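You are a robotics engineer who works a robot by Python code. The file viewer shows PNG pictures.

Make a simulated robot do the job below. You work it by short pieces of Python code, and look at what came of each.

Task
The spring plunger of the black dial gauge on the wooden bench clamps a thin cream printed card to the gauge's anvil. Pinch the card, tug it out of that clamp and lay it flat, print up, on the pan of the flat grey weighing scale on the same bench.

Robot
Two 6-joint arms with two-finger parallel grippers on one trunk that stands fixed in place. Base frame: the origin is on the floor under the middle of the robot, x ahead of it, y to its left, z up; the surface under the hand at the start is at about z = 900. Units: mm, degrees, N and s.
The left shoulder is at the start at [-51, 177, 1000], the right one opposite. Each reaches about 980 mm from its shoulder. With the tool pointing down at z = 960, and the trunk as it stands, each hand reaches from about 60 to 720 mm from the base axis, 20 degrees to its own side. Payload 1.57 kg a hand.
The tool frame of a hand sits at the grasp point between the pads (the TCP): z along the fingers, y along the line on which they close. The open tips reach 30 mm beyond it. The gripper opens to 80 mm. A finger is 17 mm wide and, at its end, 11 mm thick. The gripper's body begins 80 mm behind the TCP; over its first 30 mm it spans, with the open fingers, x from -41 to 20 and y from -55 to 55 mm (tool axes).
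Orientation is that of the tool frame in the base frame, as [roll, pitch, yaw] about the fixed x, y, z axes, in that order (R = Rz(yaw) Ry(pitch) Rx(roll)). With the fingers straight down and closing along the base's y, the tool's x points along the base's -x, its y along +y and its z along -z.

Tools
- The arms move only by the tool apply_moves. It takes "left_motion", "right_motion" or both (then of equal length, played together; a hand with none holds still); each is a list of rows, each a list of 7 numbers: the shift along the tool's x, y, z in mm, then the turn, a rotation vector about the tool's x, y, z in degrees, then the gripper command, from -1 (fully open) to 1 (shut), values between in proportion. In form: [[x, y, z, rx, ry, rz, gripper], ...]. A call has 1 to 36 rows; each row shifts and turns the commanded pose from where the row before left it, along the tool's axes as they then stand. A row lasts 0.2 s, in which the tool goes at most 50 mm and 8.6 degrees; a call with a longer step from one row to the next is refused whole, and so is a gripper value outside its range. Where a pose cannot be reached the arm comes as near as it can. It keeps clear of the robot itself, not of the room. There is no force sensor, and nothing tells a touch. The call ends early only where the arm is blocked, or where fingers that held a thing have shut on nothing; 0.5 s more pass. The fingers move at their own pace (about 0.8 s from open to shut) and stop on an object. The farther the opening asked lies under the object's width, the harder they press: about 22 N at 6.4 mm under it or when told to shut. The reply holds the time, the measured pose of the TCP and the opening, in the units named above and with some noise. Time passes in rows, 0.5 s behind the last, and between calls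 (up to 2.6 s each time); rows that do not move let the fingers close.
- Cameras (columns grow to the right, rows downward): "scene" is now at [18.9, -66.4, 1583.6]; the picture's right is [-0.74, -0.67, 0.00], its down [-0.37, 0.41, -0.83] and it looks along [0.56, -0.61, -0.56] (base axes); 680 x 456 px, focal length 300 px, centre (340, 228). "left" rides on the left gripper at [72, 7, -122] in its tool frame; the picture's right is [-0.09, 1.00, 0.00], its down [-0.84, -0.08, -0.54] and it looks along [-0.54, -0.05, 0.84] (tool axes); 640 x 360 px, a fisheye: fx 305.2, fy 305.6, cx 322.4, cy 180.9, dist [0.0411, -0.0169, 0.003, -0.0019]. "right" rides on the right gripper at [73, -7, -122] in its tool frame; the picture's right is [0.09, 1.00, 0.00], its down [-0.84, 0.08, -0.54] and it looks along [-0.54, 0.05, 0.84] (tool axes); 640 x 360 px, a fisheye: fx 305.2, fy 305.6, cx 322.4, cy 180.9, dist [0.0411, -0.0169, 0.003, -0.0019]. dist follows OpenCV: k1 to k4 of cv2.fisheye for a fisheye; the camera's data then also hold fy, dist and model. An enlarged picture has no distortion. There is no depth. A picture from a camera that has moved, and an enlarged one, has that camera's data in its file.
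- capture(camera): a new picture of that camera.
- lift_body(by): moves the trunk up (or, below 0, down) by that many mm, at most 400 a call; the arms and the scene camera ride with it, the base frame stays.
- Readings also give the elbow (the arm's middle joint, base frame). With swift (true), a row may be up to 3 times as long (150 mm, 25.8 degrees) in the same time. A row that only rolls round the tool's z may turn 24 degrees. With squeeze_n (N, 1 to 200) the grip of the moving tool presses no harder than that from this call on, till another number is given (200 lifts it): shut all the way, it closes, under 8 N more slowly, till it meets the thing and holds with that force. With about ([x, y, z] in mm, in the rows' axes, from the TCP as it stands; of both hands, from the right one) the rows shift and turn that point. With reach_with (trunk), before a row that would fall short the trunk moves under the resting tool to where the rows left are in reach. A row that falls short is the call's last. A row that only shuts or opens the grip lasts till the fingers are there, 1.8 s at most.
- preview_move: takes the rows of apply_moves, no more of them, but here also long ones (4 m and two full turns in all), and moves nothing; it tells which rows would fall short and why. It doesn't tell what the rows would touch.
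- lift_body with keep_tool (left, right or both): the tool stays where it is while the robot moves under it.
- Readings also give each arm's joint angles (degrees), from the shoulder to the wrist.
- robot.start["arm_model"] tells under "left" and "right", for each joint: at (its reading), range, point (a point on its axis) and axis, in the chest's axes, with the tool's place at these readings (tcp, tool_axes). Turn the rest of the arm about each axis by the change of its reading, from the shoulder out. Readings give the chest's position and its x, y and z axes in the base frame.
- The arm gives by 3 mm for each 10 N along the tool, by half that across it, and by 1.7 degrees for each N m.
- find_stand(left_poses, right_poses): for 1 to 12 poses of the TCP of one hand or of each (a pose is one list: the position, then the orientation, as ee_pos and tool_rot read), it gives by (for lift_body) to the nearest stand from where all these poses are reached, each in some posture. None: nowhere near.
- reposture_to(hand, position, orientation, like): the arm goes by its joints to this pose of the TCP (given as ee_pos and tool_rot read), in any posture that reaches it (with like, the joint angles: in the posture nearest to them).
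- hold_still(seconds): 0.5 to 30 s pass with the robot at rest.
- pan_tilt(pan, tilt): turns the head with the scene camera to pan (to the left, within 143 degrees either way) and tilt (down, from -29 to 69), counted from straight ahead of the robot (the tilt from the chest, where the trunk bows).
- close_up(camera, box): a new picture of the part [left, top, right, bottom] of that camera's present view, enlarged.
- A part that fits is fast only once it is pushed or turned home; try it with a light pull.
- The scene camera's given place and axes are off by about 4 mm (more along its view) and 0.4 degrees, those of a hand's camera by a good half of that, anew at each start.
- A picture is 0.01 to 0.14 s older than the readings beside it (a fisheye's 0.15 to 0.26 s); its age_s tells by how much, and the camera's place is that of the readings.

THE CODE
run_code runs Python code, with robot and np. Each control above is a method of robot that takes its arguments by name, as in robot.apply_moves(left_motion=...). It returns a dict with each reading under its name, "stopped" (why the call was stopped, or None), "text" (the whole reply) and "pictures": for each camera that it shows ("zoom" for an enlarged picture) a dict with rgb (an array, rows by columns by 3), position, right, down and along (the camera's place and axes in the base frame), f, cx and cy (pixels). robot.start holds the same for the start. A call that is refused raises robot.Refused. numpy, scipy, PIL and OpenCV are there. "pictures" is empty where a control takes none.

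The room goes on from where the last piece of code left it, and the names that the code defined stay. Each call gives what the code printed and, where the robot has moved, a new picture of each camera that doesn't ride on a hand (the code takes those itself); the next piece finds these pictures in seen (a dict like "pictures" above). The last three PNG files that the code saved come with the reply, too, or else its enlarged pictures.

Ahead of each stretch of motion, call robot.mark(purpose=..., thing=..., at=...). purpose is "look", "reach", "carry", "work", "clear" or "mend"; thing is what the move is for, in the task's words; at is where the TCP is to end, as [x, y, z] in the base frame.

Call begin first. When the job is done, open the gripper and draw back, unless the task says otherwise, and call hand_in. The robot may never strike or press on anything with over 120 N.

Request:
begin()

```text
The code runs in /workdir/runs/start0.
time: 0.0
left_ee_pos: [450.9, -40.1, 1207.5]
left_tool_rot: [180.0, 0.0, -180.0]
left_width: 80.0
left_joint angles: [-26.1, 21.4, 0.0, 56.9, -3.4, 83.0, 26.4]
left_elbow: [104.4, 123.5, 1303.9]
right_ee_pos: [267.0, -375.6, 1202.8]
right_tool_rot: [-180.0, 0.0, 180.0]
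right_width: 80.0
right_joint angles: [37.7, -11.0, 0.0, 66.7, 4.8, 83.8, -37.9]
right_elbow: [-58.2, -140.1, 1340.5]
trunk travel left (down, up): [-282.0, 46.0]
chest position: [-80.4, -0.3, 1004.0]
chest axes: [[0.9908, 0.0002, -0.1351], [-0.0002, 1.0, 0.0], [0.1351, 0.0, 0.9908]]
head pan, tilt: [-47.8, 33.9]
at 0 s; pictures: scene
```

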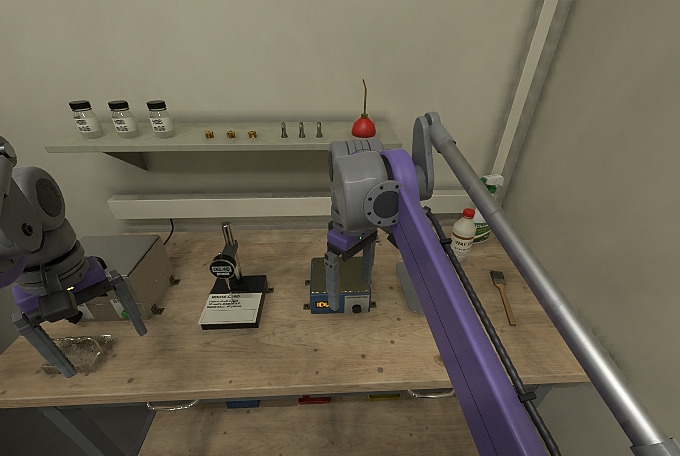

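```python
from PIL import Image
print(robot.start.keys())
print(robot.start['text'])
print(robot.start['arm_model'])
def save(r,name,cam=None):
    p=r['pictures']; k=cam or list(p.keys())[0]
    Image.fromarray(np.asarray(p[k]['rgb']).astype(np.uint8)).save(name)
    return p[k]
z1=save(robot.close_up(camera='scene',box=[180,215,300,340]),'a.png')
z2=save(robot.close_up(camera='scene',box=[290,215,470,335]),'b.png')
c=save(robot.capture(camera='right'),'c.png')
print({k:v for k,v in z1.items() if k!='rgb'}, z1['rgb'].shape)
print({k:v for k,v in c.items() if k!='rgb'})
```

```text
dict_keys(['stopped', 'text', 'time', 'left_ee_pos', 'left_tool_rot', 'left_width', 'left_joint angles', 'left_elbow', 'right_ee_pos', 'right_tool_rot', 'right_width', 'right_joint angles', 'right_elbow', 'trunk travel left (down, up)', 'chest position', 'chest axes', 'head pan, tilt', 'pictures', 'arm_model'])
time: 0.0
left_ee_pos: [450.9, -40.1, 1207.5]
left_tool_rot: [180.0, 0.0, -180.0]
left_width: 80.0
left_joint angles: [-26.1, 21.4, 0.0, 56.9, -3.4, 83.0, 26.4]
left_elbow: [104.4, 123.5, 1303.9]
right_ee_pos: [267.0, -375.6, 1202.8]
right_tool_rot: [-180.0, 0.0, 180.0]
right_width: 80.0
right_joint angles: [37.7, -11.0, 0.0, 66.7, 4.8, 83.8, -37.9]
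right_elbow: [-58.2, -140.1, 1340.5]
trunk travel left (down, up): [-282.0, 46.0]
chest position: [-80.4, -0.3, 1004.0]
chest axes: [[0.9908, 0.0002, -0.1351], [-0.0002, 1.0, 0.0], [0.1351, 0.0, 0.9908]]
head pan, tilt: [-47.8, 33.9]
{'left': {'at': [-26.14, 21.38, 0.0, 56.9, -3.45, 83.02, 26.36], 'range': [[-129.0, 129.0], [-52.0, 84.0], [0.0, 0.0], [28.0, 167.0], [-164.0, 164.0], [-115.0, 115.0], [-172.0, 172.0]], 'point': [[30.0, 176.6, -161.9], [30.0, 176.6, 0.0], [63.7, 160.0, 95.9], [142.3, 121.4, 319.6], [380.6, 4.5, 492.6], [470.3, -39.5, 492.6], [479.1, -39.5, 428.2]], 'axis': [[0.0, 0.0, 1.0], [0.0, 0.0, 0.0], [0.0, 0.0, 0.0], [0.0, 0.0, 0.0], [-0.8977, 0.4406, 0.0], [0.4398, 0.8961, 0.0601], [-0.1353, -0.0001, 0.9908]], 'slides': [False, False, False, False, False, False, False], 'tcp': [500.1, -39.5, 274.6], 'tool_axes': [[-0.9908, -0.0002, -0.1353], [-0.0002, 1.0, 0.0], [0.1353, 0.0001, -0.9908]]}, 'right': {'at': [37.65, -11.0, 0.0, 66.74, 4.79, 83.82, -37.93], 'range': [[-129.0, 129.0], [-52.0, 84.0], [0.0, 0.0], [28.0, 167.0], [-164.0, 164.0], [-115.0, 115.0], [-172.0, 172.0]], 'point': [[30.0, -176.6, -161.9], [30.0, -176.6, 0.0], [14.5, -164.6, 101.1], [-21.8, -136.6, 336.9], [208.6, -314.4, 462.0], [287.8, -375.5, 462.0], [296.6, -375.5, 397.6]], 'axis': [[0.0, 0.0, -1.0], [0.0, 0.0, 0.0], [0.0, 0.0, 0.0], [0.0, 0.0, 0.0], [0.7917, -0.6109, 0.0], [0.6088, 0.7889, 0.0835], [0.1359, 0.0, -0.9907]], 'slides': [False, False, False, False, False, False, False], 'tcp': [317.7, -375.5, 244.0], 'tool_axes': [[-0.9907, -0.0002, -0.1359], [-0.0002, 1.0, 0.0], [0.1359, 0.0, -0.9907]]}}
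{'position': array([  18.9,  -66.4, 1583.6]), 'right': array([-0.7402, -0.6723,  0.    ]), 'down': array([-0.3746,  0.4124, -0.8304]), 'along': array([ 0.5583, -0.6147, -0.5571]), 'f': 1096.3, 'cx': 704.8, 'cy': 47.4, 'age_s': 0.018} (456, 680, 3)
{'position': array([ 195.1, -383.1, 1325.2]), 'right': array([-9.280e-02,  9.957e-01,  2.000e-04]), 'down': array([0.8368, 0.0779, 0.5419]), 'along': array([ 0.5395,  0.0504, -0.8405]), 'f': 305.2, 'cx': 322.4, 'cy': 180.9, 'fy': 305.6, 'dist': array([ 0.0411, -0.0169,  0.003 , -0.0019]), 'model': 'fisheye', 'age_s': 0.217}
at 0 s; pictures: a.png, b.png, c.png
```

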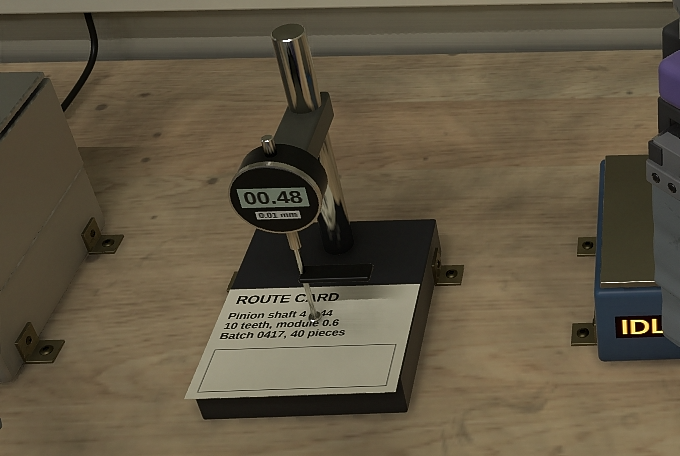

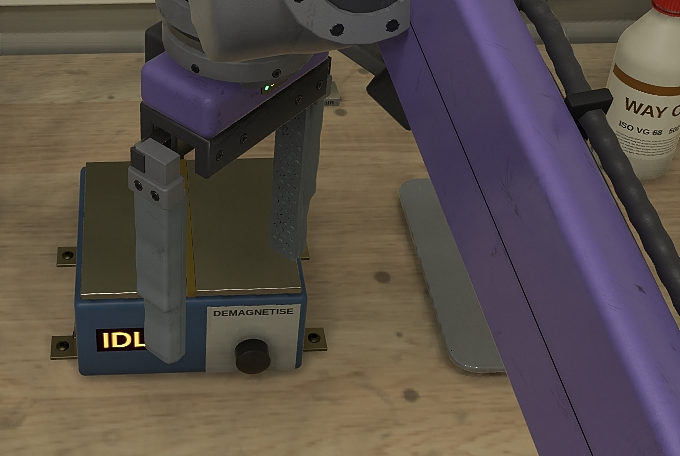

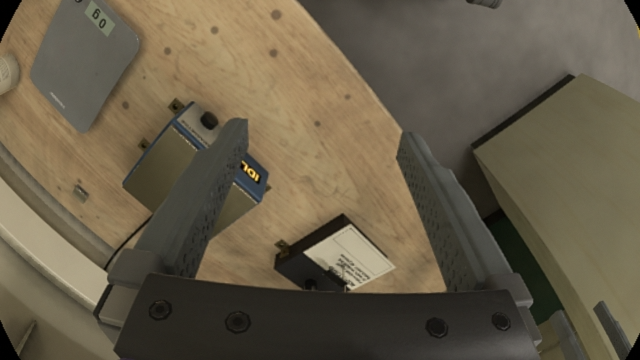

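```python
import cv2
from scipy.spatial.transform import Rotation as Rot
def ray(p,u,v):
    if p.get('model')=='fisheye':
        K=np.array([[p['f'],0,p['cx']],[0,p['fy'],p['cy']],[0,0,1]])
        x,y=cv2.fisheye.undistortPoints(np.array([[[u,v]]],float),K,np.array(p['dist'],float)).ravel()
    else:
        x=(u-p['cx'])/p['f']; y=(v-p['cy'])/p.get('fy',p['f'])
    d=np.array(p['along'])+x*np.array(p['right'])+y*np.array(p['down'])
    return np.array(p['position'],float),d/np.linalg.norm(d)
def onz(p,u,v,z):
    o,d=ray(p,u,v); return o+d*(z-o[2])/d[2]
def tri(*rs):
    A=np.zeros((3,3));b=np.zeros(3)
    for o,d in rs:
        M=np.eye(3)-np.outer(d,d);A+=M;b+=M@o
    P=np.linalg.solve(A,b)
    return P,[round(float(np.linalg.norm(np.cross(P-o,d))),1) for o,d in rs]
def proj(p,P):
    d=np.array(P,float)-p['position']
    c=np.array([d@p['right'],d@p['down'],d@p['along']])
    if p.get('model')=='fisheye':
        K=np.array([[p['f'],0,p['cx']],[0,p['fy'],p['cy']],[0,0,1]])
        return cv2.fisheye.projectPoints(c.reshape(1,1,3),np.zeros(3),np.zeros(3),K,np.array(p['dist'],float))[0].ravel()
    return np.array([p['cx']+p['f']*c[0]/c[2],p['cy']+p.get('fy',p['f'])*c[1]/c[2]])
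def meta(p): return {k:v for k,v in p.items() if k!='rgb'}
np.set_printoptions(precision=2,suppress=True)
c0=c
zs=save(robot.close_up(camera='scene',box=[175,262,288,338]),'a.png')
zr=save(robot.close_up(camera='right',box=[260,200,420,300]),'b.png')
cl=save(robot.capture(camera='left'),'c.png')
print(meta(zs));print(meta(zr));print(meta(cl))
```

```text
{'position': array([  18.9,  -66.4, 1583.6]), 'right': array([-0.74, -0.67,  0.  ]), 'down': array([-0.37,  0.41, -0.83]), 'along': array([ 0.56, -0.61, -0.56]), 'f': 1803.0, 'cx': 991.0, 'cy': -204.0, 'age_s': 0.018}
{'position': array([ 195.1, -383.1, 1325.2]), 'right': array([-0.09,  1.  ,  0.  ]), 'down': array([0.84, 0.08, 0.54]), 'along': array([ 0.54,  0.05, -0.84]), 'f': 1136.0, 'cx': 246.5, 'cy': 44.8, 'age_s': 0.217}
{'position': array([ 377.9,  -32.2, 1329.7]), 'right': array([ 0.09,  1.  , -0.  ]), 'down': array([ 0.84, -0.08,  0.54]), 'along': array([ 0.54, -0.05, -0.84]), 'f': 305.2, 'cx': 322.4, 'cy': 180.9, 'fy': 305.6, 'dist': array([ 0.04, -0.02,  0.  , -0.  ]), 'model': 'fisheye', 'age_s': 0.243}
at 0 s; pictures: a.png, b.png, c.png
```

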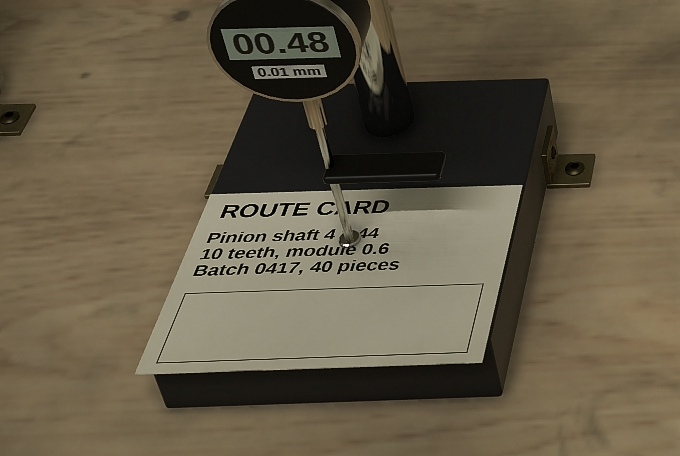

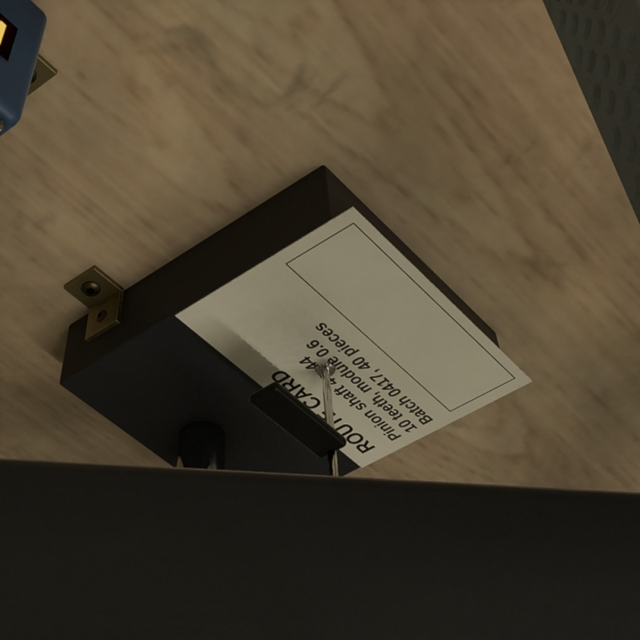

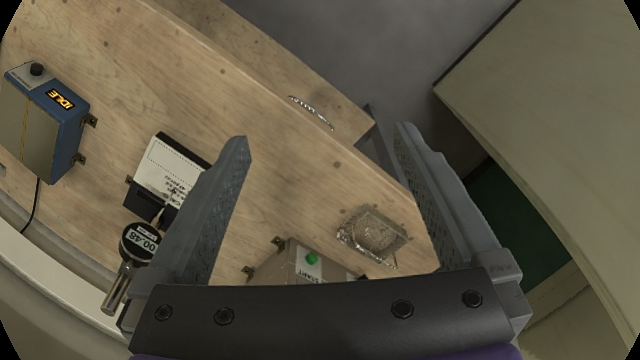

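```python
zl=save(robot.close_up(camera='left',box=[105,115,235,275]),'a.png')
zr2=save(robot.close_up(camera='right',box=[10,0,170,150]),'b.png')
for n,a,b in [('NL',(136,374),(531,380)),('NR',(483,362),(353,207)),('FR',(523,185),(175,316)),('tip',(348,240),(323,370)),('base NR bot',(500,396),(324,165)),('base FR top',(549,79),(61,383)),('screw',(575,168),(91,288)),('lever end',(443,165),(253,395))]:
    print(n,*tri(ray(zs,*a),ray(zr,*b)))
print(meta(zl))
```

```text
NL [ 641.54 -195.47  930.45] [2.5, 2.5]
NR [ 535.84 -302.54  928.83] [2.3, 2.3]
FR [ 615.98 -379.78  925.24] [1.3, 1.3]
tip [ 647.28 -301.79  926.05] [1.4, 1.4]
base NR bot [ 547.05 -312.01  886.2 ] [2.7, 2.7]
base FR top [ 672.46 -436.11  922.79] [0.8, 0.8]
screw [ 643.79 -425.76  882.91] [1.6, 1.6]
lever end [ 614.13 -340.98  971.12] [0.0, 0.0]
{'position': array([ 377.9,  -32.2, 1329.7]), 'right': array([ 0.09,  1.  , -0.  ]), 'down': array([ 0.84, -0.08,  0.54]), 'along': array([ 0.54, -0.05, -0.84]), 'f': 1002.5, 'cx': 905.8, 'cy': 260.5, 'age_s': 0.243}
at 0 s; pictures: a.png, b.png
```

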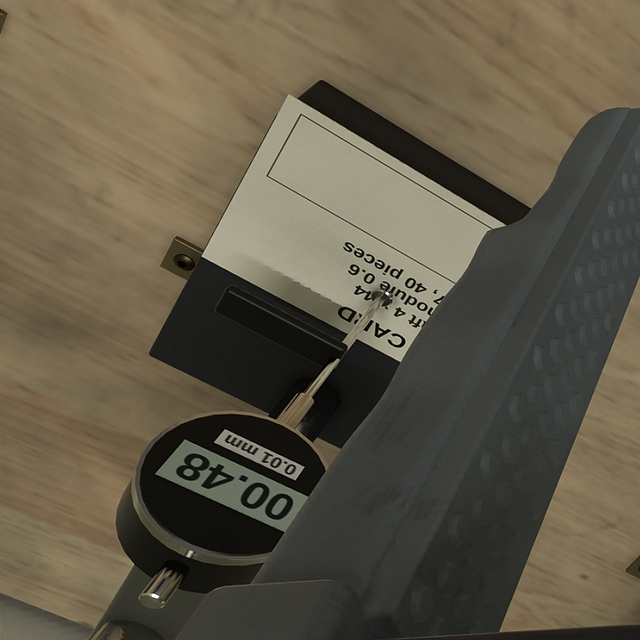

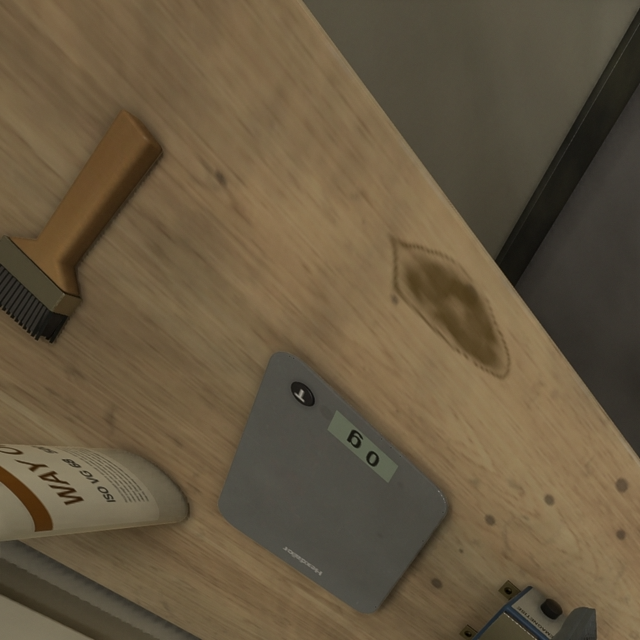

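```python
for n,a,b,c_ in [('NR',(483,362),(353,207),(288,94)),('FR',(523,185),(175,316),(201,257)),('tip',(348,240),(323,370),(381,297)),('base NR bot',(500,396),(324,165),(321,80)),('base FR top',(549,79),(61,383),(149,354)),('screw',(575,168),(91,288),(184,262)),('lever end',(443,165),(253,395),(222,300))]:
    print(n,*tri(ray(zs,*a),ray(zr,*b),ray(zl,*c_)), '| hands', *tri(ray(zr,*b),ray(zl,*c_)))
zs2=save(robot.close_up(camera='scene',box=[190,305,270,335]),'a.png')
zr3=save(robot.close_up(camera='right',box=[325,205,405,285]),'b.png')
zl3=save(robot.close_up(camera='left',box=[135,120,215,200]),'c.png')
```

```text
NR [ 524.54 -302.39  941.32] [5.4, 3.1, 2.8] | hands [ 522.89 -304.95  940.33] [0.1, 0.1]
FR [ 599.09 -376.83  941.26] [5.5, 3.1, 2.9] | hands [ 597.55 -379.52  940.51] [0.5, 0.5]
tip [ 628.93 -301.64  941.98] [6.7, 3.3, 3.9] | hands [ 626.68 -304.7   941.53] [0.7, 0.7]
base NR bot [ 533.89 -311.59  901.9 ] [6.2, 3.6, 3.0] | hands [ 532.12 -314.53  900.79] [0.1, 0.1]
base FR top [ 652.3  -430.77  940.05] [5.4, 3.0, 2.9] | hands [ 650.89 -433.4   939.23] [0.7, 0.7]
screw [ 622.47 -420.2   903.88] [6.2, 3.6, 3.1] | hands [ 620.97 -423.27  902.69] [0.5, 0.5]
lever end [ 596.81 -339.31  985.43] [5.8, 3.4, 3.7] | hands [ 595.11 -342.22  985.16] [1.6, 1.6]
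at 0 s; pictures: a.png, b.png, c.png
```

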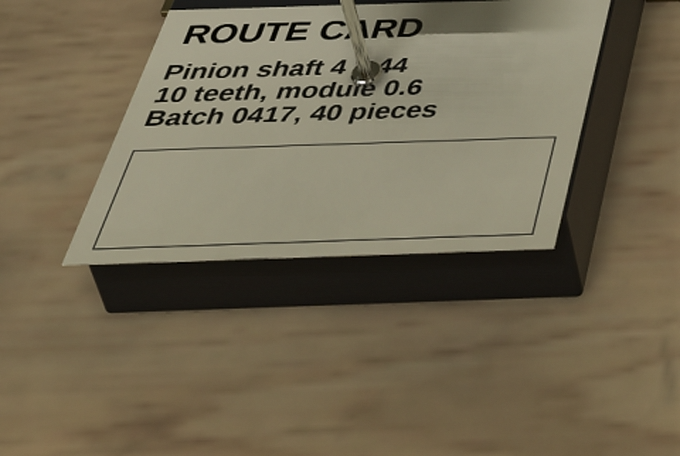

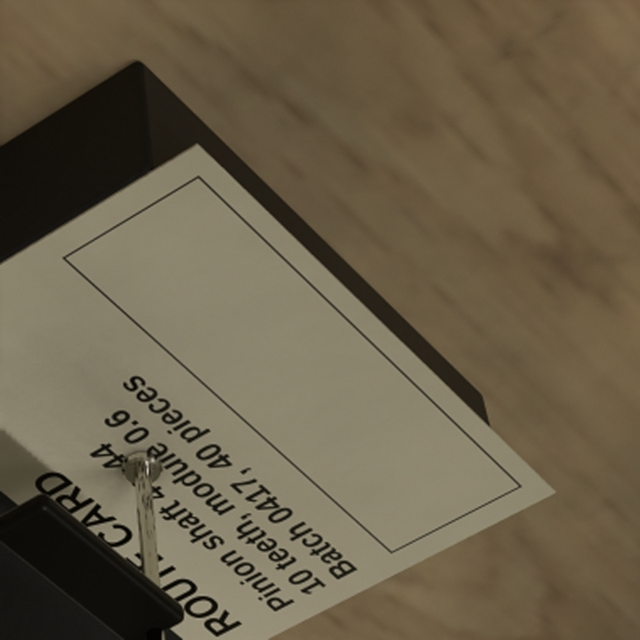

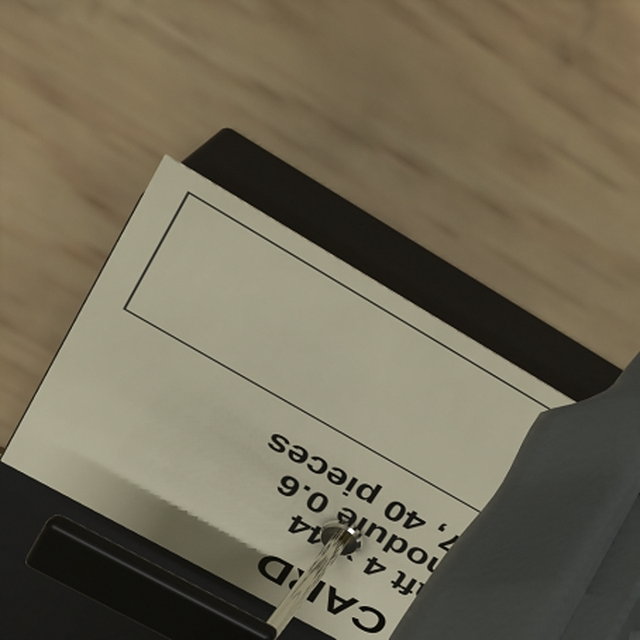

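```python
s0=robot.start['pictures']['scene']
print('card',[onz(zr3,*q,940.5) for q in [(197,144),(556,492)]], onz(zl3,165,154,940.5))
print('base bottom',[onz(zr3,*q,900.5) for q in [(137,60),(482,394)]], onz(zl3,226,127,900.5),onz(zl3,620,370,900.5))
print('bench edge',[onz(c0,*q,900) for q in [(305,10),(350,68),(395,122)]],[onz(zr2,*q,900) for q in [(305,2),(639,484)]])
print('bench edge scene',[onz(s0,*q,900) for q in [(5,401),(300,387),(585,374)]])
zr4=save(robot.close_up(camera='right',box=[25,0,150,140]),'a.png')
zs4=save(robot.close_up(camera='scene',box=[365,250,465,325]),'b.png')
zs5=save(robot.close_up(camera='scene',box=[0,150,240,390]),'c.png')
print(meta(zr4))
```

```text
card [array([ 522.8 , -305.14,  940.5 ]), array([ 627.1, -199.8,  940.5])] [ 522.58 -304.57  940.5 ]
base bottom [array([ 532.15, -315.07,  900.5 ]), array([ 636.17, -209.09,  900.5 ])] [ 532.03 -314.9   900.5 ] [ 606.83 -240.06  900.5 ]
bench edge [array([ 205.28, -404.98,  900.  ]), array([ 279.25, -336.75,  900.  ]), array([ 352.52, -258.15,  900.  ])] [array([ -47.41, -656.43,  900.  ]), array([ 211.05, -422.46,  900.  ])]
bench edge scene [array([790.1, 179.4, 900. ]), array([ 333.52, -277.01,  900.  ]), array([-142.79, -751.36,  900.  ])]
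{'position': array([ 195.1, -383.1, 1325.2]), 'right': array([-0.09,  1.  ,  0.  ]), 'down': array([0.84, 0.08, 0.54]), 'along': array([ 0.54,  0.05, -0.84]), 'f': 583.3, 'cx': 1006.5, 'cy': 669.0, 'age_s': 0.217}
at 0 s; pictures: a.png, b.png, c.png
```

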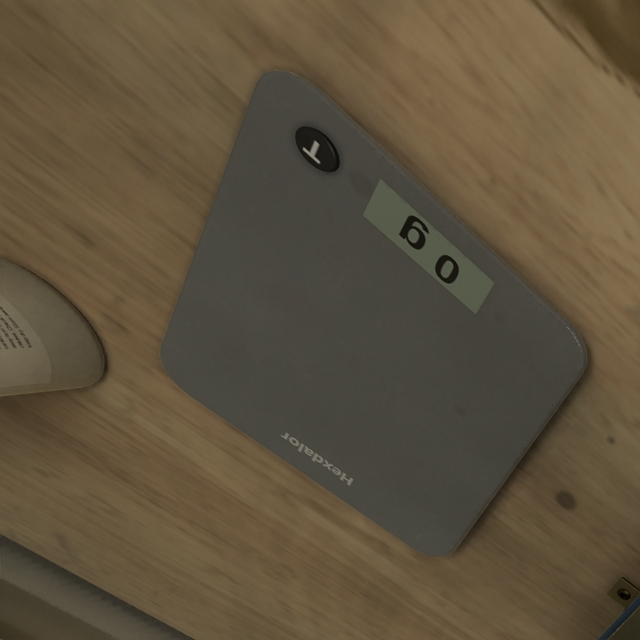

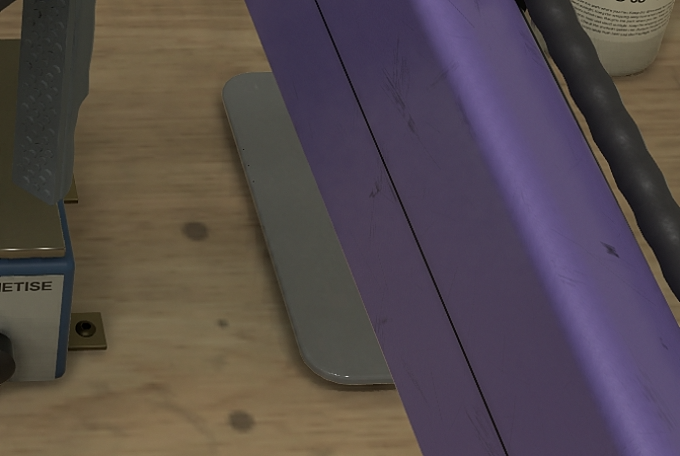

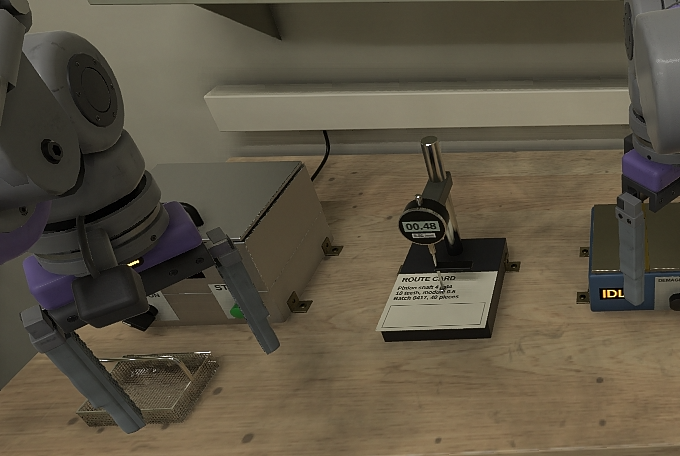

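```python
ang=np.radians(-44.8)
F=np.array([np.cos(ang),np.sin(ang),0]);L=np.array([-np.sin(ang),np.cos(ang),0]);Z=np.array([0,0,1.])
B=np.array([F,L,Z])
def tob(P): return B@np.array(P)
def fromb(q): return B.T@np.array(q,float)
print('card NR, NL',tob([522.7,-305,940.5]),tob([627.1,-199.8,940.5]),'FR',tob([597.55,-379.52,940.5]),'tip',tob([626.68,-304.7,941.5]))
print('base',tob([532.1,-315,900]),tob([636.2,-209.1,900]),tob([650.9,-433.4,940]))
for z in (900,910,920):
    print('z',z)
    for n,q in [('front1',(330,98)),('front2',(555,308)),('left1',(575,388)),('left2',(465,538)),('back1',(415,545)),('back2',(185,392)),('right1',(165,335)),('right2',(252,92)),('T',(317,148)),('d1',(380,179)),('d2',(495,282)),('d3',(476,315)),('d4',(362,214))]:
        print('  ',n,tob(onz(zr4,*q,z)))
print('knots',tob(onz(zr4,566,499,900)),tob(onz(zs4,195,231,900)),tob(onz(zr4,611,440,900)),tob(onz(zs4,222,323,900)))
print('bottle',tob(onz(zr4,105,365,900)),tob(onz(zr4,60,290,900)))
print('demag',[tob(onz(z2,*q,900)) for q in [(80,374),(300,370),(326,350),(52,358)]])
print('brush',[tob(onz(zr2,*q,900)) for q in [(125,112),(160,155),(50,340)]])
zs6=save(robot.close_up(camera='scene',box=[395,290,440,320]),'a.png')
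zr6=save(robot.close_up(camera='right',box=[95,5,150,65]),'b.png')
try:
    zl6=save(robot.close_up(camera='left',box=[0,0,80,100]),'c.png')
except Exception as e: print(e)
```

```text
card NR, NL [585.81 151.89 940.5 ] [585.76 300.1  940.5 ] FR [691.43 151.76 940.5 ] tip [659.38 225.37 941.5 ]
base [599.52 151.42 900.  ] [598.77 299.92 900.  ] [767.25 151.12 940.  ]
z 900
   front1 [ 628.51 -431.73  900.  ]
   front2 [ 628.15 -307.72  900.  ]
   left1 [ 661.34 -276.8   900.  ]
   left2 [ 823.13 -277.56  900.  ]
   back1 [ 858.08 -299.53  900.  ]
   back2 [ 862.29 -441.53  900.  ]
   right1 [ 831.67 -458.8   900.  ]
   right2 [ 657.59 -459.05  900.  ]
   T [ 656.54 -429.    900.  ]
   d1 [ 644.26 -401.59  900.  ]
   d2 [ 643.18 -337.78  900.  ]
   d3 [ 669.5  -337.44  900.  ]
   d4 [ 669.18 -402.1   900.  ]
z 910
   front1 [ 623.33 -424.74  910.  ]
   front2 [ 622.98 -303.64  910.  ]
   left1 [ 655.39 -273.45  910.  ]
   left2 [ 813.38 -274.19  910.  ]
   back1 [ 847.51 -295.65  910.  ]
   back2 [ 851.61 -434.31  910.  ]
   right1 [ 821.71 -451.17  910.  ]
   right2 [ 651.73 -451.41  910.  ]
   T [ 650.7  -422.07  910.  ]
   d1 [ 638.71 -395.3   910.  ]
   d2 [ 637.66 -332.99  910.  ]
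   d3 [ 663.36 -332.66  910.  ]
   d4 [ 663.05 -395.8   910.  ]
z 920
   front1 [ 618.15 -417.74  920.  ]
   front2 [ 617.81 -299.57  920.  ]
   left1 [ 649.45 -270.1   920.  ]
   left2 [ 803.62 -270.82  920.  ]
   back1 [ 836.93 -291.77  920.  ]
   back2 [ 840.94 -427.08  920.  ]
   right1 [ 811.76 -443.54  920.  ]
   right2 [ 645.87 -443.78  920.  ]
   T [ 644.87 -415.14  920.  ]
   d1 [ 633.16 -389.02  920.  ]
   d2 [ 632.13 -328.21  920.  ]
   d3 [ 657.22 -327.88  920.  ]
   d4 [ 656.91 -389.51  920.  ]
knots [ 736.17 -243.46  900.  ] [ 731.07 -229.57  900.  ] [ 673.22 -244.15  900.  ] [ 668.66 -230.77  900.  ]
bottle [ 882.54 -479.25  900.  ] [ 851.25 -506.29  900.  ]
demag [array([642.05,  18.89, 900.  ]), array([ 637.27, -148.26,  900.  ]), array([ 655.74, -171.01,  900.  ]), array([658.72,  40.86, 900.  ])]
brush [array([ 578.55, -570.6 ,  900.  ]), array([ 582.94, -550.14,  900.  ]), array([ 797.9 , -597.12,  900.  ])]
at 0 s; pictures: a.png, b.png, c.png
```

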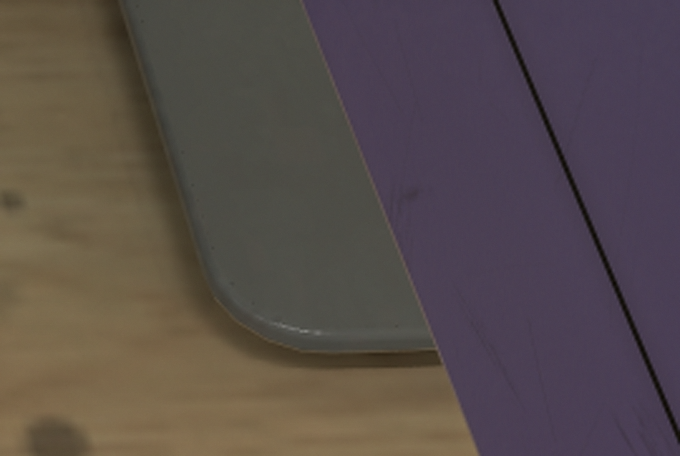

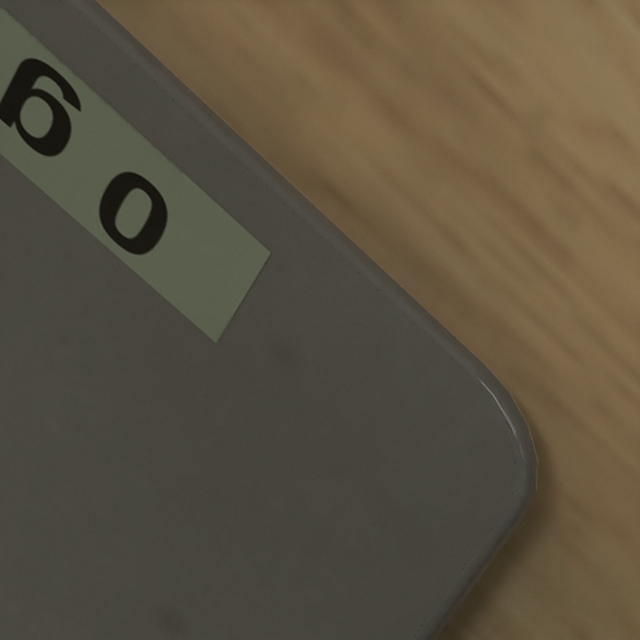

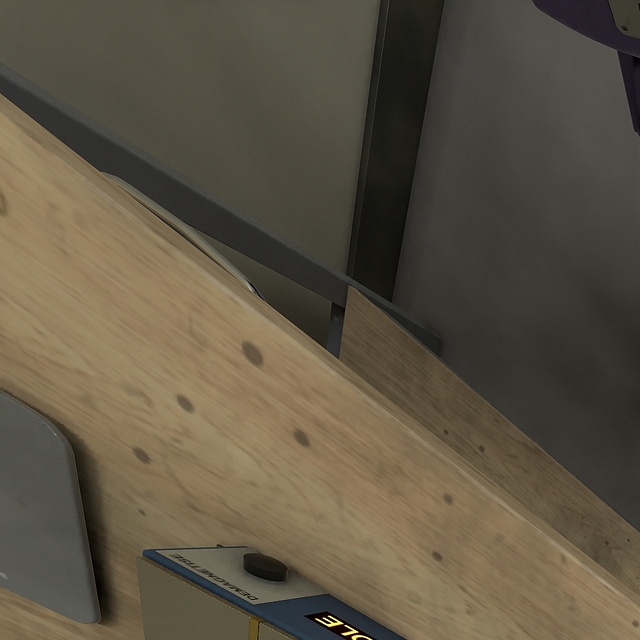

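```python
zl7=save(robot.close_up(camera='left',box=[0,0,40,150]),'a.png')
zf=save(robot.close_up(camera='scene',box=[0,250,170,385]),'b.png')
zf2=save(robot.close_up(camera='right',box=[200,100,440,200]),'c.png')
CH=np.array(robot.start['chest position'],float);CA=np.array(robot.start['chest axes'],float)
am=robot.start['arm_model']['right']
def toolR(tilt,side,yaw=0):
    Rz=Rot.from_euler('z',yaw,degrees=True).as_matrix()
    a=np.radians(tilt); z=F*np.cos(a)-Z*np.sin(a); x=side*L; y=np.cross(z,x)
    return Rz@np.array([x,y,z]).T
def ik(P,R,CH=CH,CA=CA):
    Pc=CA@(np.array(P)-CH);Rc=CA@R
    W=Pc-220*Rc[:,2]; S=np.array([30,-176.6,0]);d=W-S
    yaw=np.arctan2(d[1],d[0]); r=np.hypot(d[0],d[1])-100;h=d[2]
    D=np.hypot(r,h);l1,l2=343.2,316.8
    base=np.arctan2(r,h)
    j2=base-np.arccos((l1*l1+D*D-l2*l2)/(2*l1*D)); j4=base+np.arccos((l2*l2+D*D-l1*l1)/(2*l2*D))
    Rl=Rot.from_euler('z',-yaw).as_matrix()@Rc
    R0=np.array([[0,0,1],[0,1,0],[-1,0,0.]])
    e=Rot.from_matrix(Rl@R0.T).as_euler('XYX',degrees=True)
    u=np.array([np.cos(yaw),np.sin(yaw),0])
    el=S+l1*(np.sin(j2)*u+np.cos(j2)*Z)
    return np.array([-np.degrees(yaw),np.degrees(j2),0,np.degrees(j4),*e]), CH+CA.T@el, CH+CA.T@(W-100*u), CH+CA.T@W
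def R_of(rpy): return Rot.from_euler('xyz',rpy,degrees=True).as_matrix()
print(ik(robot.start['right_ee_pos'],R_of(robot.start['right_tool_rot'])))
for side in (1,-1):
    for q,t in [((566,226,946),13),((490,226,946),13),((480,100,1050),18),((480,-100,1050),20),((500,-250,1030),20),((672,-358,960),20),((672,-358,965),42)]:
        print(side,q,*ik(fromb(q),toolR(t,side)))
```

```text
(array([ 37.66, -11.04,   0.  ,  66.75,   4.76,  83.86, -37.9 ]), array([ -56.71, -136.73, 1340.72]), array([ 188.53, -314.53, 1433.48]), array([ 266.98, -375.61, 1422.78]))
1 (566, 226, 946) [ -11.1    28.34    0.    140.49  -80.93   55.27 -179.68] [ 148.56 -145.51 1277.63] [ 311.5  -106.68 1008.75] [408.73 -87.41 995.49]
1 (490, 226, 946) [ -19.56   25.21    0.    145.2   -81.69   63.63 -178.2 ] [ 127.8  -127.92 1288.98] [ 261.45  -67.36 1008.22] [354.8  -33.86 995.49]
1 (480, 100, 1050) [-10.96 -10.41   0.   124.25 -74.83  55.25 176.81] [ -65.34 -188.69 1342.62] [ 165.3  -138.86 1131.24] [ 262.57 -119.84 1117.98]
1 (480, -100, 1050) [ 29.12 -38.86   0.   112.18 -43.31  20.   140.74] [-200.93  -72.13 1290.15] [  36.86 -214.86 1137.05] [ 123.43 -263.51 1125.24]
1 (500, -250, 1030) [ 71.94 -21.19   0.   130.21  61.93  31.93  29.99] [ -45.54  -58.96 1322.19] [   1.2  -288.97 1109.44] [  31.93 -384.04 1105.25]
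1 (672, -358, 960) [ 73.17  24.47   0.   145.17  62.83  33.02  28.93] [  32.36 -312.96 1303.89] [  49.17 -486.16 1039.17] [  77.87 -581.87 1035.26]
1 (672, -358, 965) [ 71.88  18.2    0.   127.6   35.33  46.5   50.94] [  26.45 -278.76 1318.48] [  77.72 -517.31 1116.42] [ 108.55 -612.34 1112.22]
-1 (566, 226, 946) [-11.1   28.34   0.   140.49 -80.93  55.27   0.32] [ 148.56 -145.51 1277.63] [ 311.5  -106.68 1008.75] [408.73 -87.41 995.49]
-1 (490, 226, 946) [-19.56  25.21   0.   145.2  -81.69  63.63   1.8 ] [ 127.8  -127.92 1288.98] [ 261.45  -67.36 1008.22] [354.8  -33.86 995.49]
-1 (480, 100, 1050) [-10.96 -10.41   0.   124.25 -74.83  55.25  -3.19] [ -65.34 -188.69 1342.62] [ 165.3  -138.86 1131.24] [ 262.57 -119.84 1117.98]
-1 (480, -100, 1050) [ 29.12 -38.86   0.   112.18 -43.31  20.   -39.26] [-200.93  -72.13 1290.15] [  36.86 -214.86 1137.05] [ 123.43 -263.51 1125.24]
-1 (500, -250, 1030) [  71.94  -21.19    0.    130.21   61.93   31.93 -150.01] [ -45.54  -58.96 1322.19] [   1.2  -288.97 1109.44] [  31.93 -384.04 1105.25]
-1 (672, -358, 960) [  73.17   24.47    0.    145.17   62.83   33.02 -151.07] [  32.36 -312.96 1303.89] [  49.17 -486.16 1039.17] [  77.87 -581.87 1035.26]
-1 (672, -358, 965) [  71.88   18.2     0.    127.6    35.33   46.5  -129.06] [  26.45 -278.76 1318.48] [  77.72 -517.31 1116.42] [ 108.55 -612.34 1112.22]
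at 0 s; pictures: a.png, b.png, c.png
```

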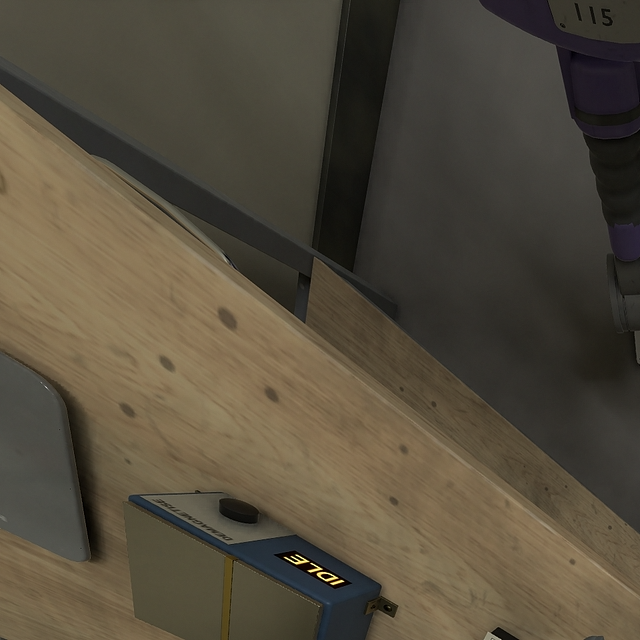

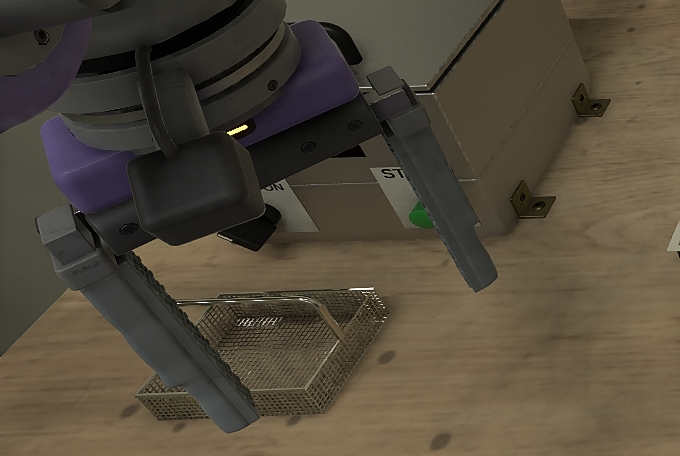

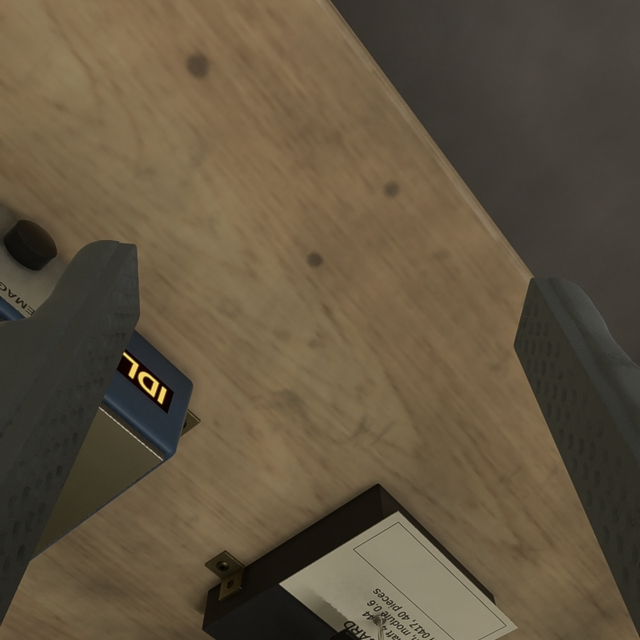

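```python
from scipy.spatial.transform import Slerp
cmd={'P':np.array(robot.start['right_ee_pos'],float),'R':R_of(robot.start['right_tool_rot'])}
def gw(w): return float(np.clip(1-2*w/80,-1,1))
def mkrows(poses):
    P,R=cmd['P'].copy(),cmd['R'].copy();rows=[]
    for Pn,Rn,g in poses:
        rows.append([*map(float,R.T@(Pn-P)),*map(float,Rot.from_matrix(R.T@Rn).as_rotvec(degrees=True)),float(g)])
        P,R=np.array(Pn),Rn
    return rows
def stats(rows):
    a=np.array(rows);print(len(rows),'rows; steps',np.linalg.norm(a[:,:3],axis=1).round(0),'turns',np.linalg.norm(a[:,3:6],axis=1).round(1))
def go(poses,**kw):
    rows=mkrows(poses)
    r=robot.apply_moves(right_motion=rows,**kw)
    cmd['P'],cmd['R']=np.array(poses[-1][0]),poses[-1][1]
    print(r['text']);
    Rm=R_of(r['right_tool_rot'])
    print('bench TCP',tob(r['right_ee_pos']),'err',tob(np.array(r['right_ee_pos'])-cmd['P']),'rot err',B@Rot.from_matrix(Rm@cmd['R'].T).as_rotvec(degrees=True),'stopped',r['stopped'])
    return r
def bez(C,n=400):
    from math import comb
    C=np.array(C,float);k=len(C)-1;t=np.linspace(0,1,n)[:,None]
    pts=sum(comb(k,i)*t**i*(1-t)**(k-i)*C[i] for i in range(k+1))
    s=np.r_[0,np.cumsum(np.linalg.norm(np.diff(pts,axis=0),axis=1))]
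    return (lambda u: np.array([np.interp(u*s[-1],s,pts[:,i]) for i in range(3)])),s[-1]
def ease(t): t=np.clip(t,0,1); return t*t*(3-2*t)
TILT=13
Rg=toolR(TILT,-1)
Pg=fromb([596,225.5,939.4])-30*Rg[:,2]
Ppre=Pg-40*Rg[:,2]
path,ln=bez([cmd['P'],fromb([475,10,1070]),Ppre-70*Rg[:,2],Ppre])
sl=Slerp([0,1],Rot.from_matrix([cmd['R'],Rg]))
N=19
poses=[(path(ease(i/N)),sl(ease(i/(N-2))).as_matrix(),gw(80-(80-26)*ease(i/(N-4)))) for i in range(1,N+1)]
rows=mkrows(poses);stats(rows)
for P,R,g in poses:
    j,el,w0,w=ik(P,R)
    low=min((P+R@np.array([x,y,z]))[2] for x in(-41,20) for y in (-55,55) for z in (-80,-110))
    print(tob(P).round(0),j.round(0),w.round(0),'low',round(low),'to left tip',round(np.linalg.norm(w-np.array([451,-90,1177]))))
print(robot.preview_move(right_motion=rows)['text'])
for x in (-8.5,8.5):
    for y in (-40,40): print(x,y,proj(zf2,cmd['P']+cmd['R']@np.array([x,y,30])))
```

```text
19 rows; steps [ 3.  9. 15. 20. 24. 27. 29. 31. 32. 33. 32. 31. 29. 27. 24. 20. 15.  9.
  3.] turns [0.9 2.5 3.9 5.  6.  6.7 7.3 7.6 7.7 7.6 7.3 6.7 6.  5.  3.9 2.5 0.9 0.
 0. ]
[ 455.  -77. 1200.] [ 37. -11.   0.  67.   4.  83. -38.] [ 267. -372. 1420.] low 1279 to left tip 415
[ 456.  -71. 1192.] [ 35. -13.   0.  68.   3.  81. -37.] [ 269. -361. 1412.] low 1269 to left tip 402
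[ 457.  -62. 1181.] [ 32. -14.   0.  70.   1.  78. -35.] [ 270. -344. 1399.] low 1253 to left tip 382
[ 459.  -50. 1166.] [ 28. -17.   0.  73.  -3.  74. -32.] [ 273. -321. 1381.] low 1233 to left tip 356
[ 461.  -34. 1148.] [ 23. -19.   0.  76.  -8.  71. -29.] [ 276. -293. 1359.] low 1208 to left tip 325
[ 463.  -15. 1129.] [ 17. -20.   0.  81. -15.  67. -24.] [ 279. -263. 1333.] low 1181 to left tip 289
[ 465.    7. 1110.] [ 10. -21.   0.  86. -23.  65. -18.] [ 282. -230. 1302.] low 1151 to left tip 253
[ 467.   31. 1090.] [  4. -20.   0.  92. -32.  64. -12.] [ 286. -197. 1268.] low 1121 to left tip 217
[ 469.   57. 1070.] [ -2. -18.   0.  99. -41.  63.  -7.] [ 290. -166. 1232.] low 1090 to left tip 186
[ 471.   83. 1051.] [ -7. -14.   0. 107. -49.  64.  -3.] [ 296. -137. 1195.] low 1060 to left tip 163
[ 474.  110. 1033.] [-11.  -8.   0. 115. -57.  64.  -1.] [ 303. -112. 1157.] low 1031 to left tip 151
[ 477.  136. 1016.] [-14.  -2.   0. 123. -64.  64.   1.] [ 312.  -90. 1121.] low 1004 to left tip 150
[ 482.  160. 1001.] [-16.   5.   0. 130. -70.  64.   1.] [ 322.  -74. 1088.] low 981 to left tip 158
[488. 182. 987.] [-17.  11.   0. 136. -75.  64.   1.] [ 333.  -61. 1059.] low 960 to left tip 169
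[495. 201. 975.] [-18.  17.   0. 139. -78.  63.   1.] [ 346.  -54. 1035.] low 943 to left tip 180
[505. 215. 965.] [-17.  21.   0. 141. -81.  62.   1.] [ 359.  -52. 1018.] low 931 to left tip 188
[516. 223. 959.] [-16.  24.   0. 142. -81.  60.   1.] [ 371.  -54. 1009.] low 923 to left tip 190
[525. 225. 956.] [-16.  25.   0. 142. -81.  60.   1.] [ 379.  -59. 1005.] low 920 to left tip 189
[528. 225. 955.] [-15.  25.   0. 141. -81.  59.   1.] [ 381.  -61. 1005.] low 920 to left tip 188
every row is in reach
-8.5 -40 [148.67 323.07]
-8.5 40 [500.59 352.12]
8.5 -40 [145.96 251.3 ]
8.5 40 [517.54 283.73]
at 0 s; pictures: scene
```

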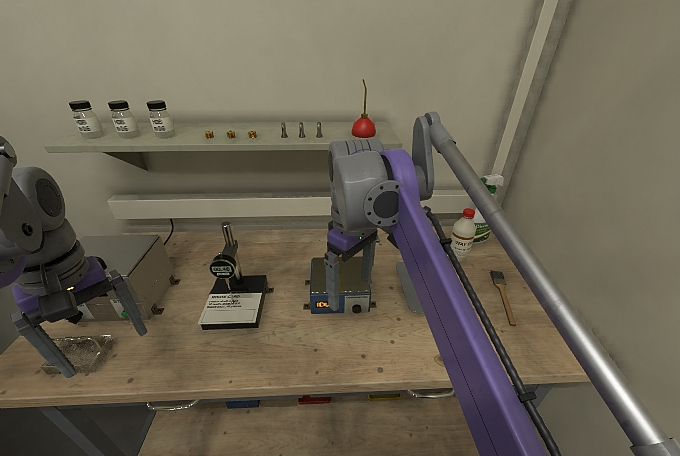

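```python
robot.mark(purpose='reach',thing='thin cream printed card',at=[float(v) for v in Pg])
r=go(poses)
h1=save(robot.capture(camera='right'),'a.png')
h1z=save(robot.close_up(camera='right',box=[250,60,400,200]),'b.png')
s1z=save(robot.close_up(camera='scene',box=[380,245,500,325]),'c.png')
```

```text
time: 4.2
left_ee_pos: [451.1, -40.1, 1207.4]
left_tool_rot: [180.0, 0.0, -180.0]
left_width: 80.0
left_joint angles: [-26.1, 21.4, 0.0, 56.9, -3.4, 83.0, 26.4]
left_elbow: [104.4, 123.5, 1303.9]
right_ee_pos: [534.9, -211.3, 956.1]
right_tool_rot: [-102.8, -0.1, -134.7]
right_width: 25.8
right_joint angles: [-15.2, 25.2, 0.0, 141.5, -81.5, 59.1, 1.1]
right_elbow: [130.6, -138.9, 1290.4]
right joints allow a turn about the tool's z of: [170.0, -170.0]
trunk travel left (down, up): [-282.0, 46.0]
chest position: [-80.3, -0.3, 1004.0]
chest axes: [[0.9908, 0.0, -0.1352], [0.0, 1.0, 0.0], [0.1352, 0.0, 0.9908]]
head pan, tilt: [-47.8, 33.9]
bench TCP [528.44 226.98 956.1 ] err [0.64 1.48 0.95] rot err [-0.1 -0.2  0.1] stopped None
at 4 s; pictures: scene, a.png, b.png, c.png
```

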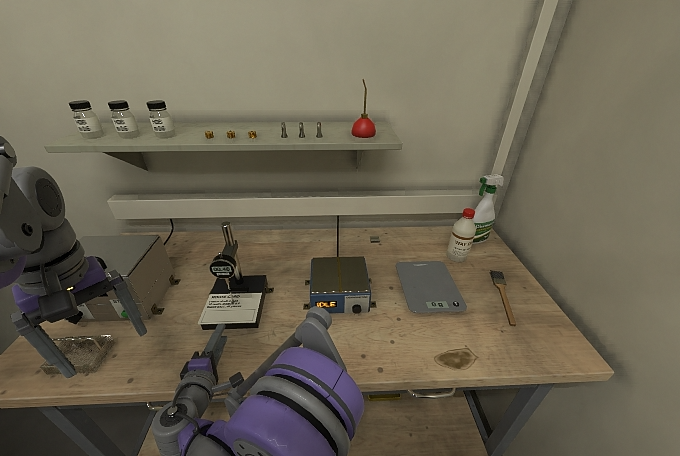

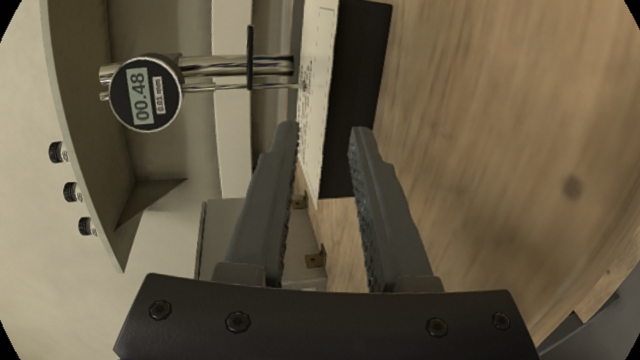

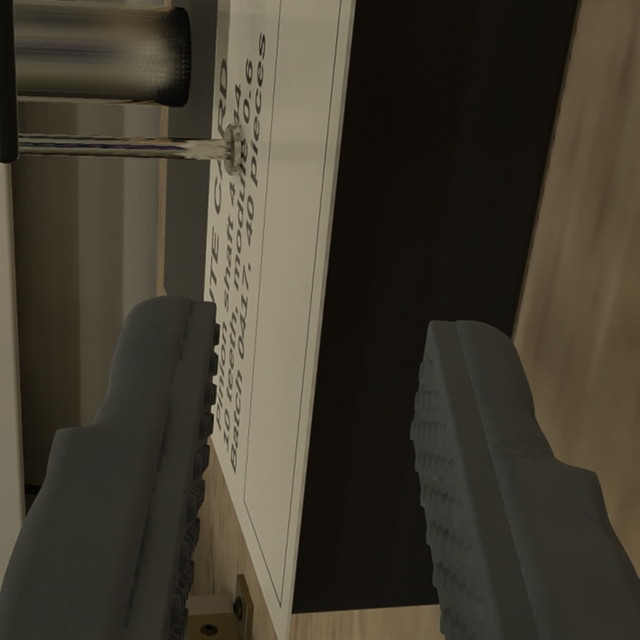

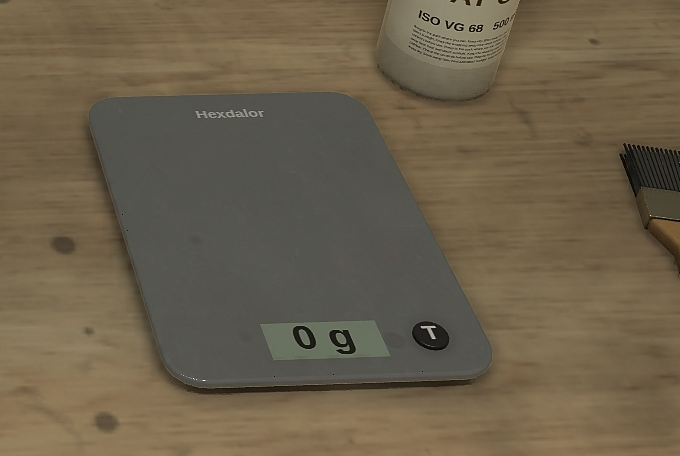

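```python
rr=robot.close_up(camera='right',box=[250,70,400,220]);print(rr['text'])
h2=rr['pictures']['zoom'];print(meta(h2))
def overlay(p,lines,name):
    im=np.ascontiguousarray(np.asarray(p['rgb']).astype(np.uint8)).copy()
    im=(255*(im/255.)**0.6).astype(np.uint8)
    for a,b,col in lines:
        for t in np.linspace(0,1,40):
            u=proj(p,np.array(a)*(1-t)+np.array(b)*t)
            if abs(u).max()<5000: cv2.circle(im,(int(round(u[0])),int(round(u[1]))),1,col,-1)
    Image.fromarray(im).save(name)
Pm=np.array(r['right_ee_pos']);Rm=R_of(r['right_tool_rot'])
lines=[(fromb([585.8,152,940.5]),fromb([585.8,300,940.5]),(255,0,0)),(fromb([691,300,940.5]),fromb([585.8,300,940.5]),(255,0,0)),
(fromb([599.2,151,900]),fromb([599.2,300,900]),(0,255,0)),(fromb([599.2,300,940]),fromb([599.2,300,900]),(0,255,0)),
(fromb([659.4,225.4,941]),fromb([659.4,225.4,1000]),(0,255,255))]
for y in(-13,13): lines.append((Pm+Rm@[8.5,y,30],Pm+Rm@[-8.5,y,30],(255,255,0)));lines.append((Pm+Rm@[8.5,y,30],Pm+Rm@[8.5,y,0],(255,255,0)))
overlay(h2,lines,'a.png')
s2=robot.close_up(camera='scene',box=[165,305,275,380])['pictures']['zoom']
overlay(s2,lines,'b.png')
print(tob(h2['position']))
```

```text
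4.03 times; it has an f, cx and cy of its own
{'position': array([ 400.3, -181. ,  990.3]), 'right': array([-0.22,  0.09, -0.97]), 'down': array([0.2 , 0.98, 0.05]), 'along': array([ 0.95, -0.18, -0.24]), 'f': 1228.5, 'cx': 308.3, 'cy': 476.2, 'age_s': 0.23}
[411.58 153.63 990.3 ]
at 4 s; pictures: a.png, b.png
```

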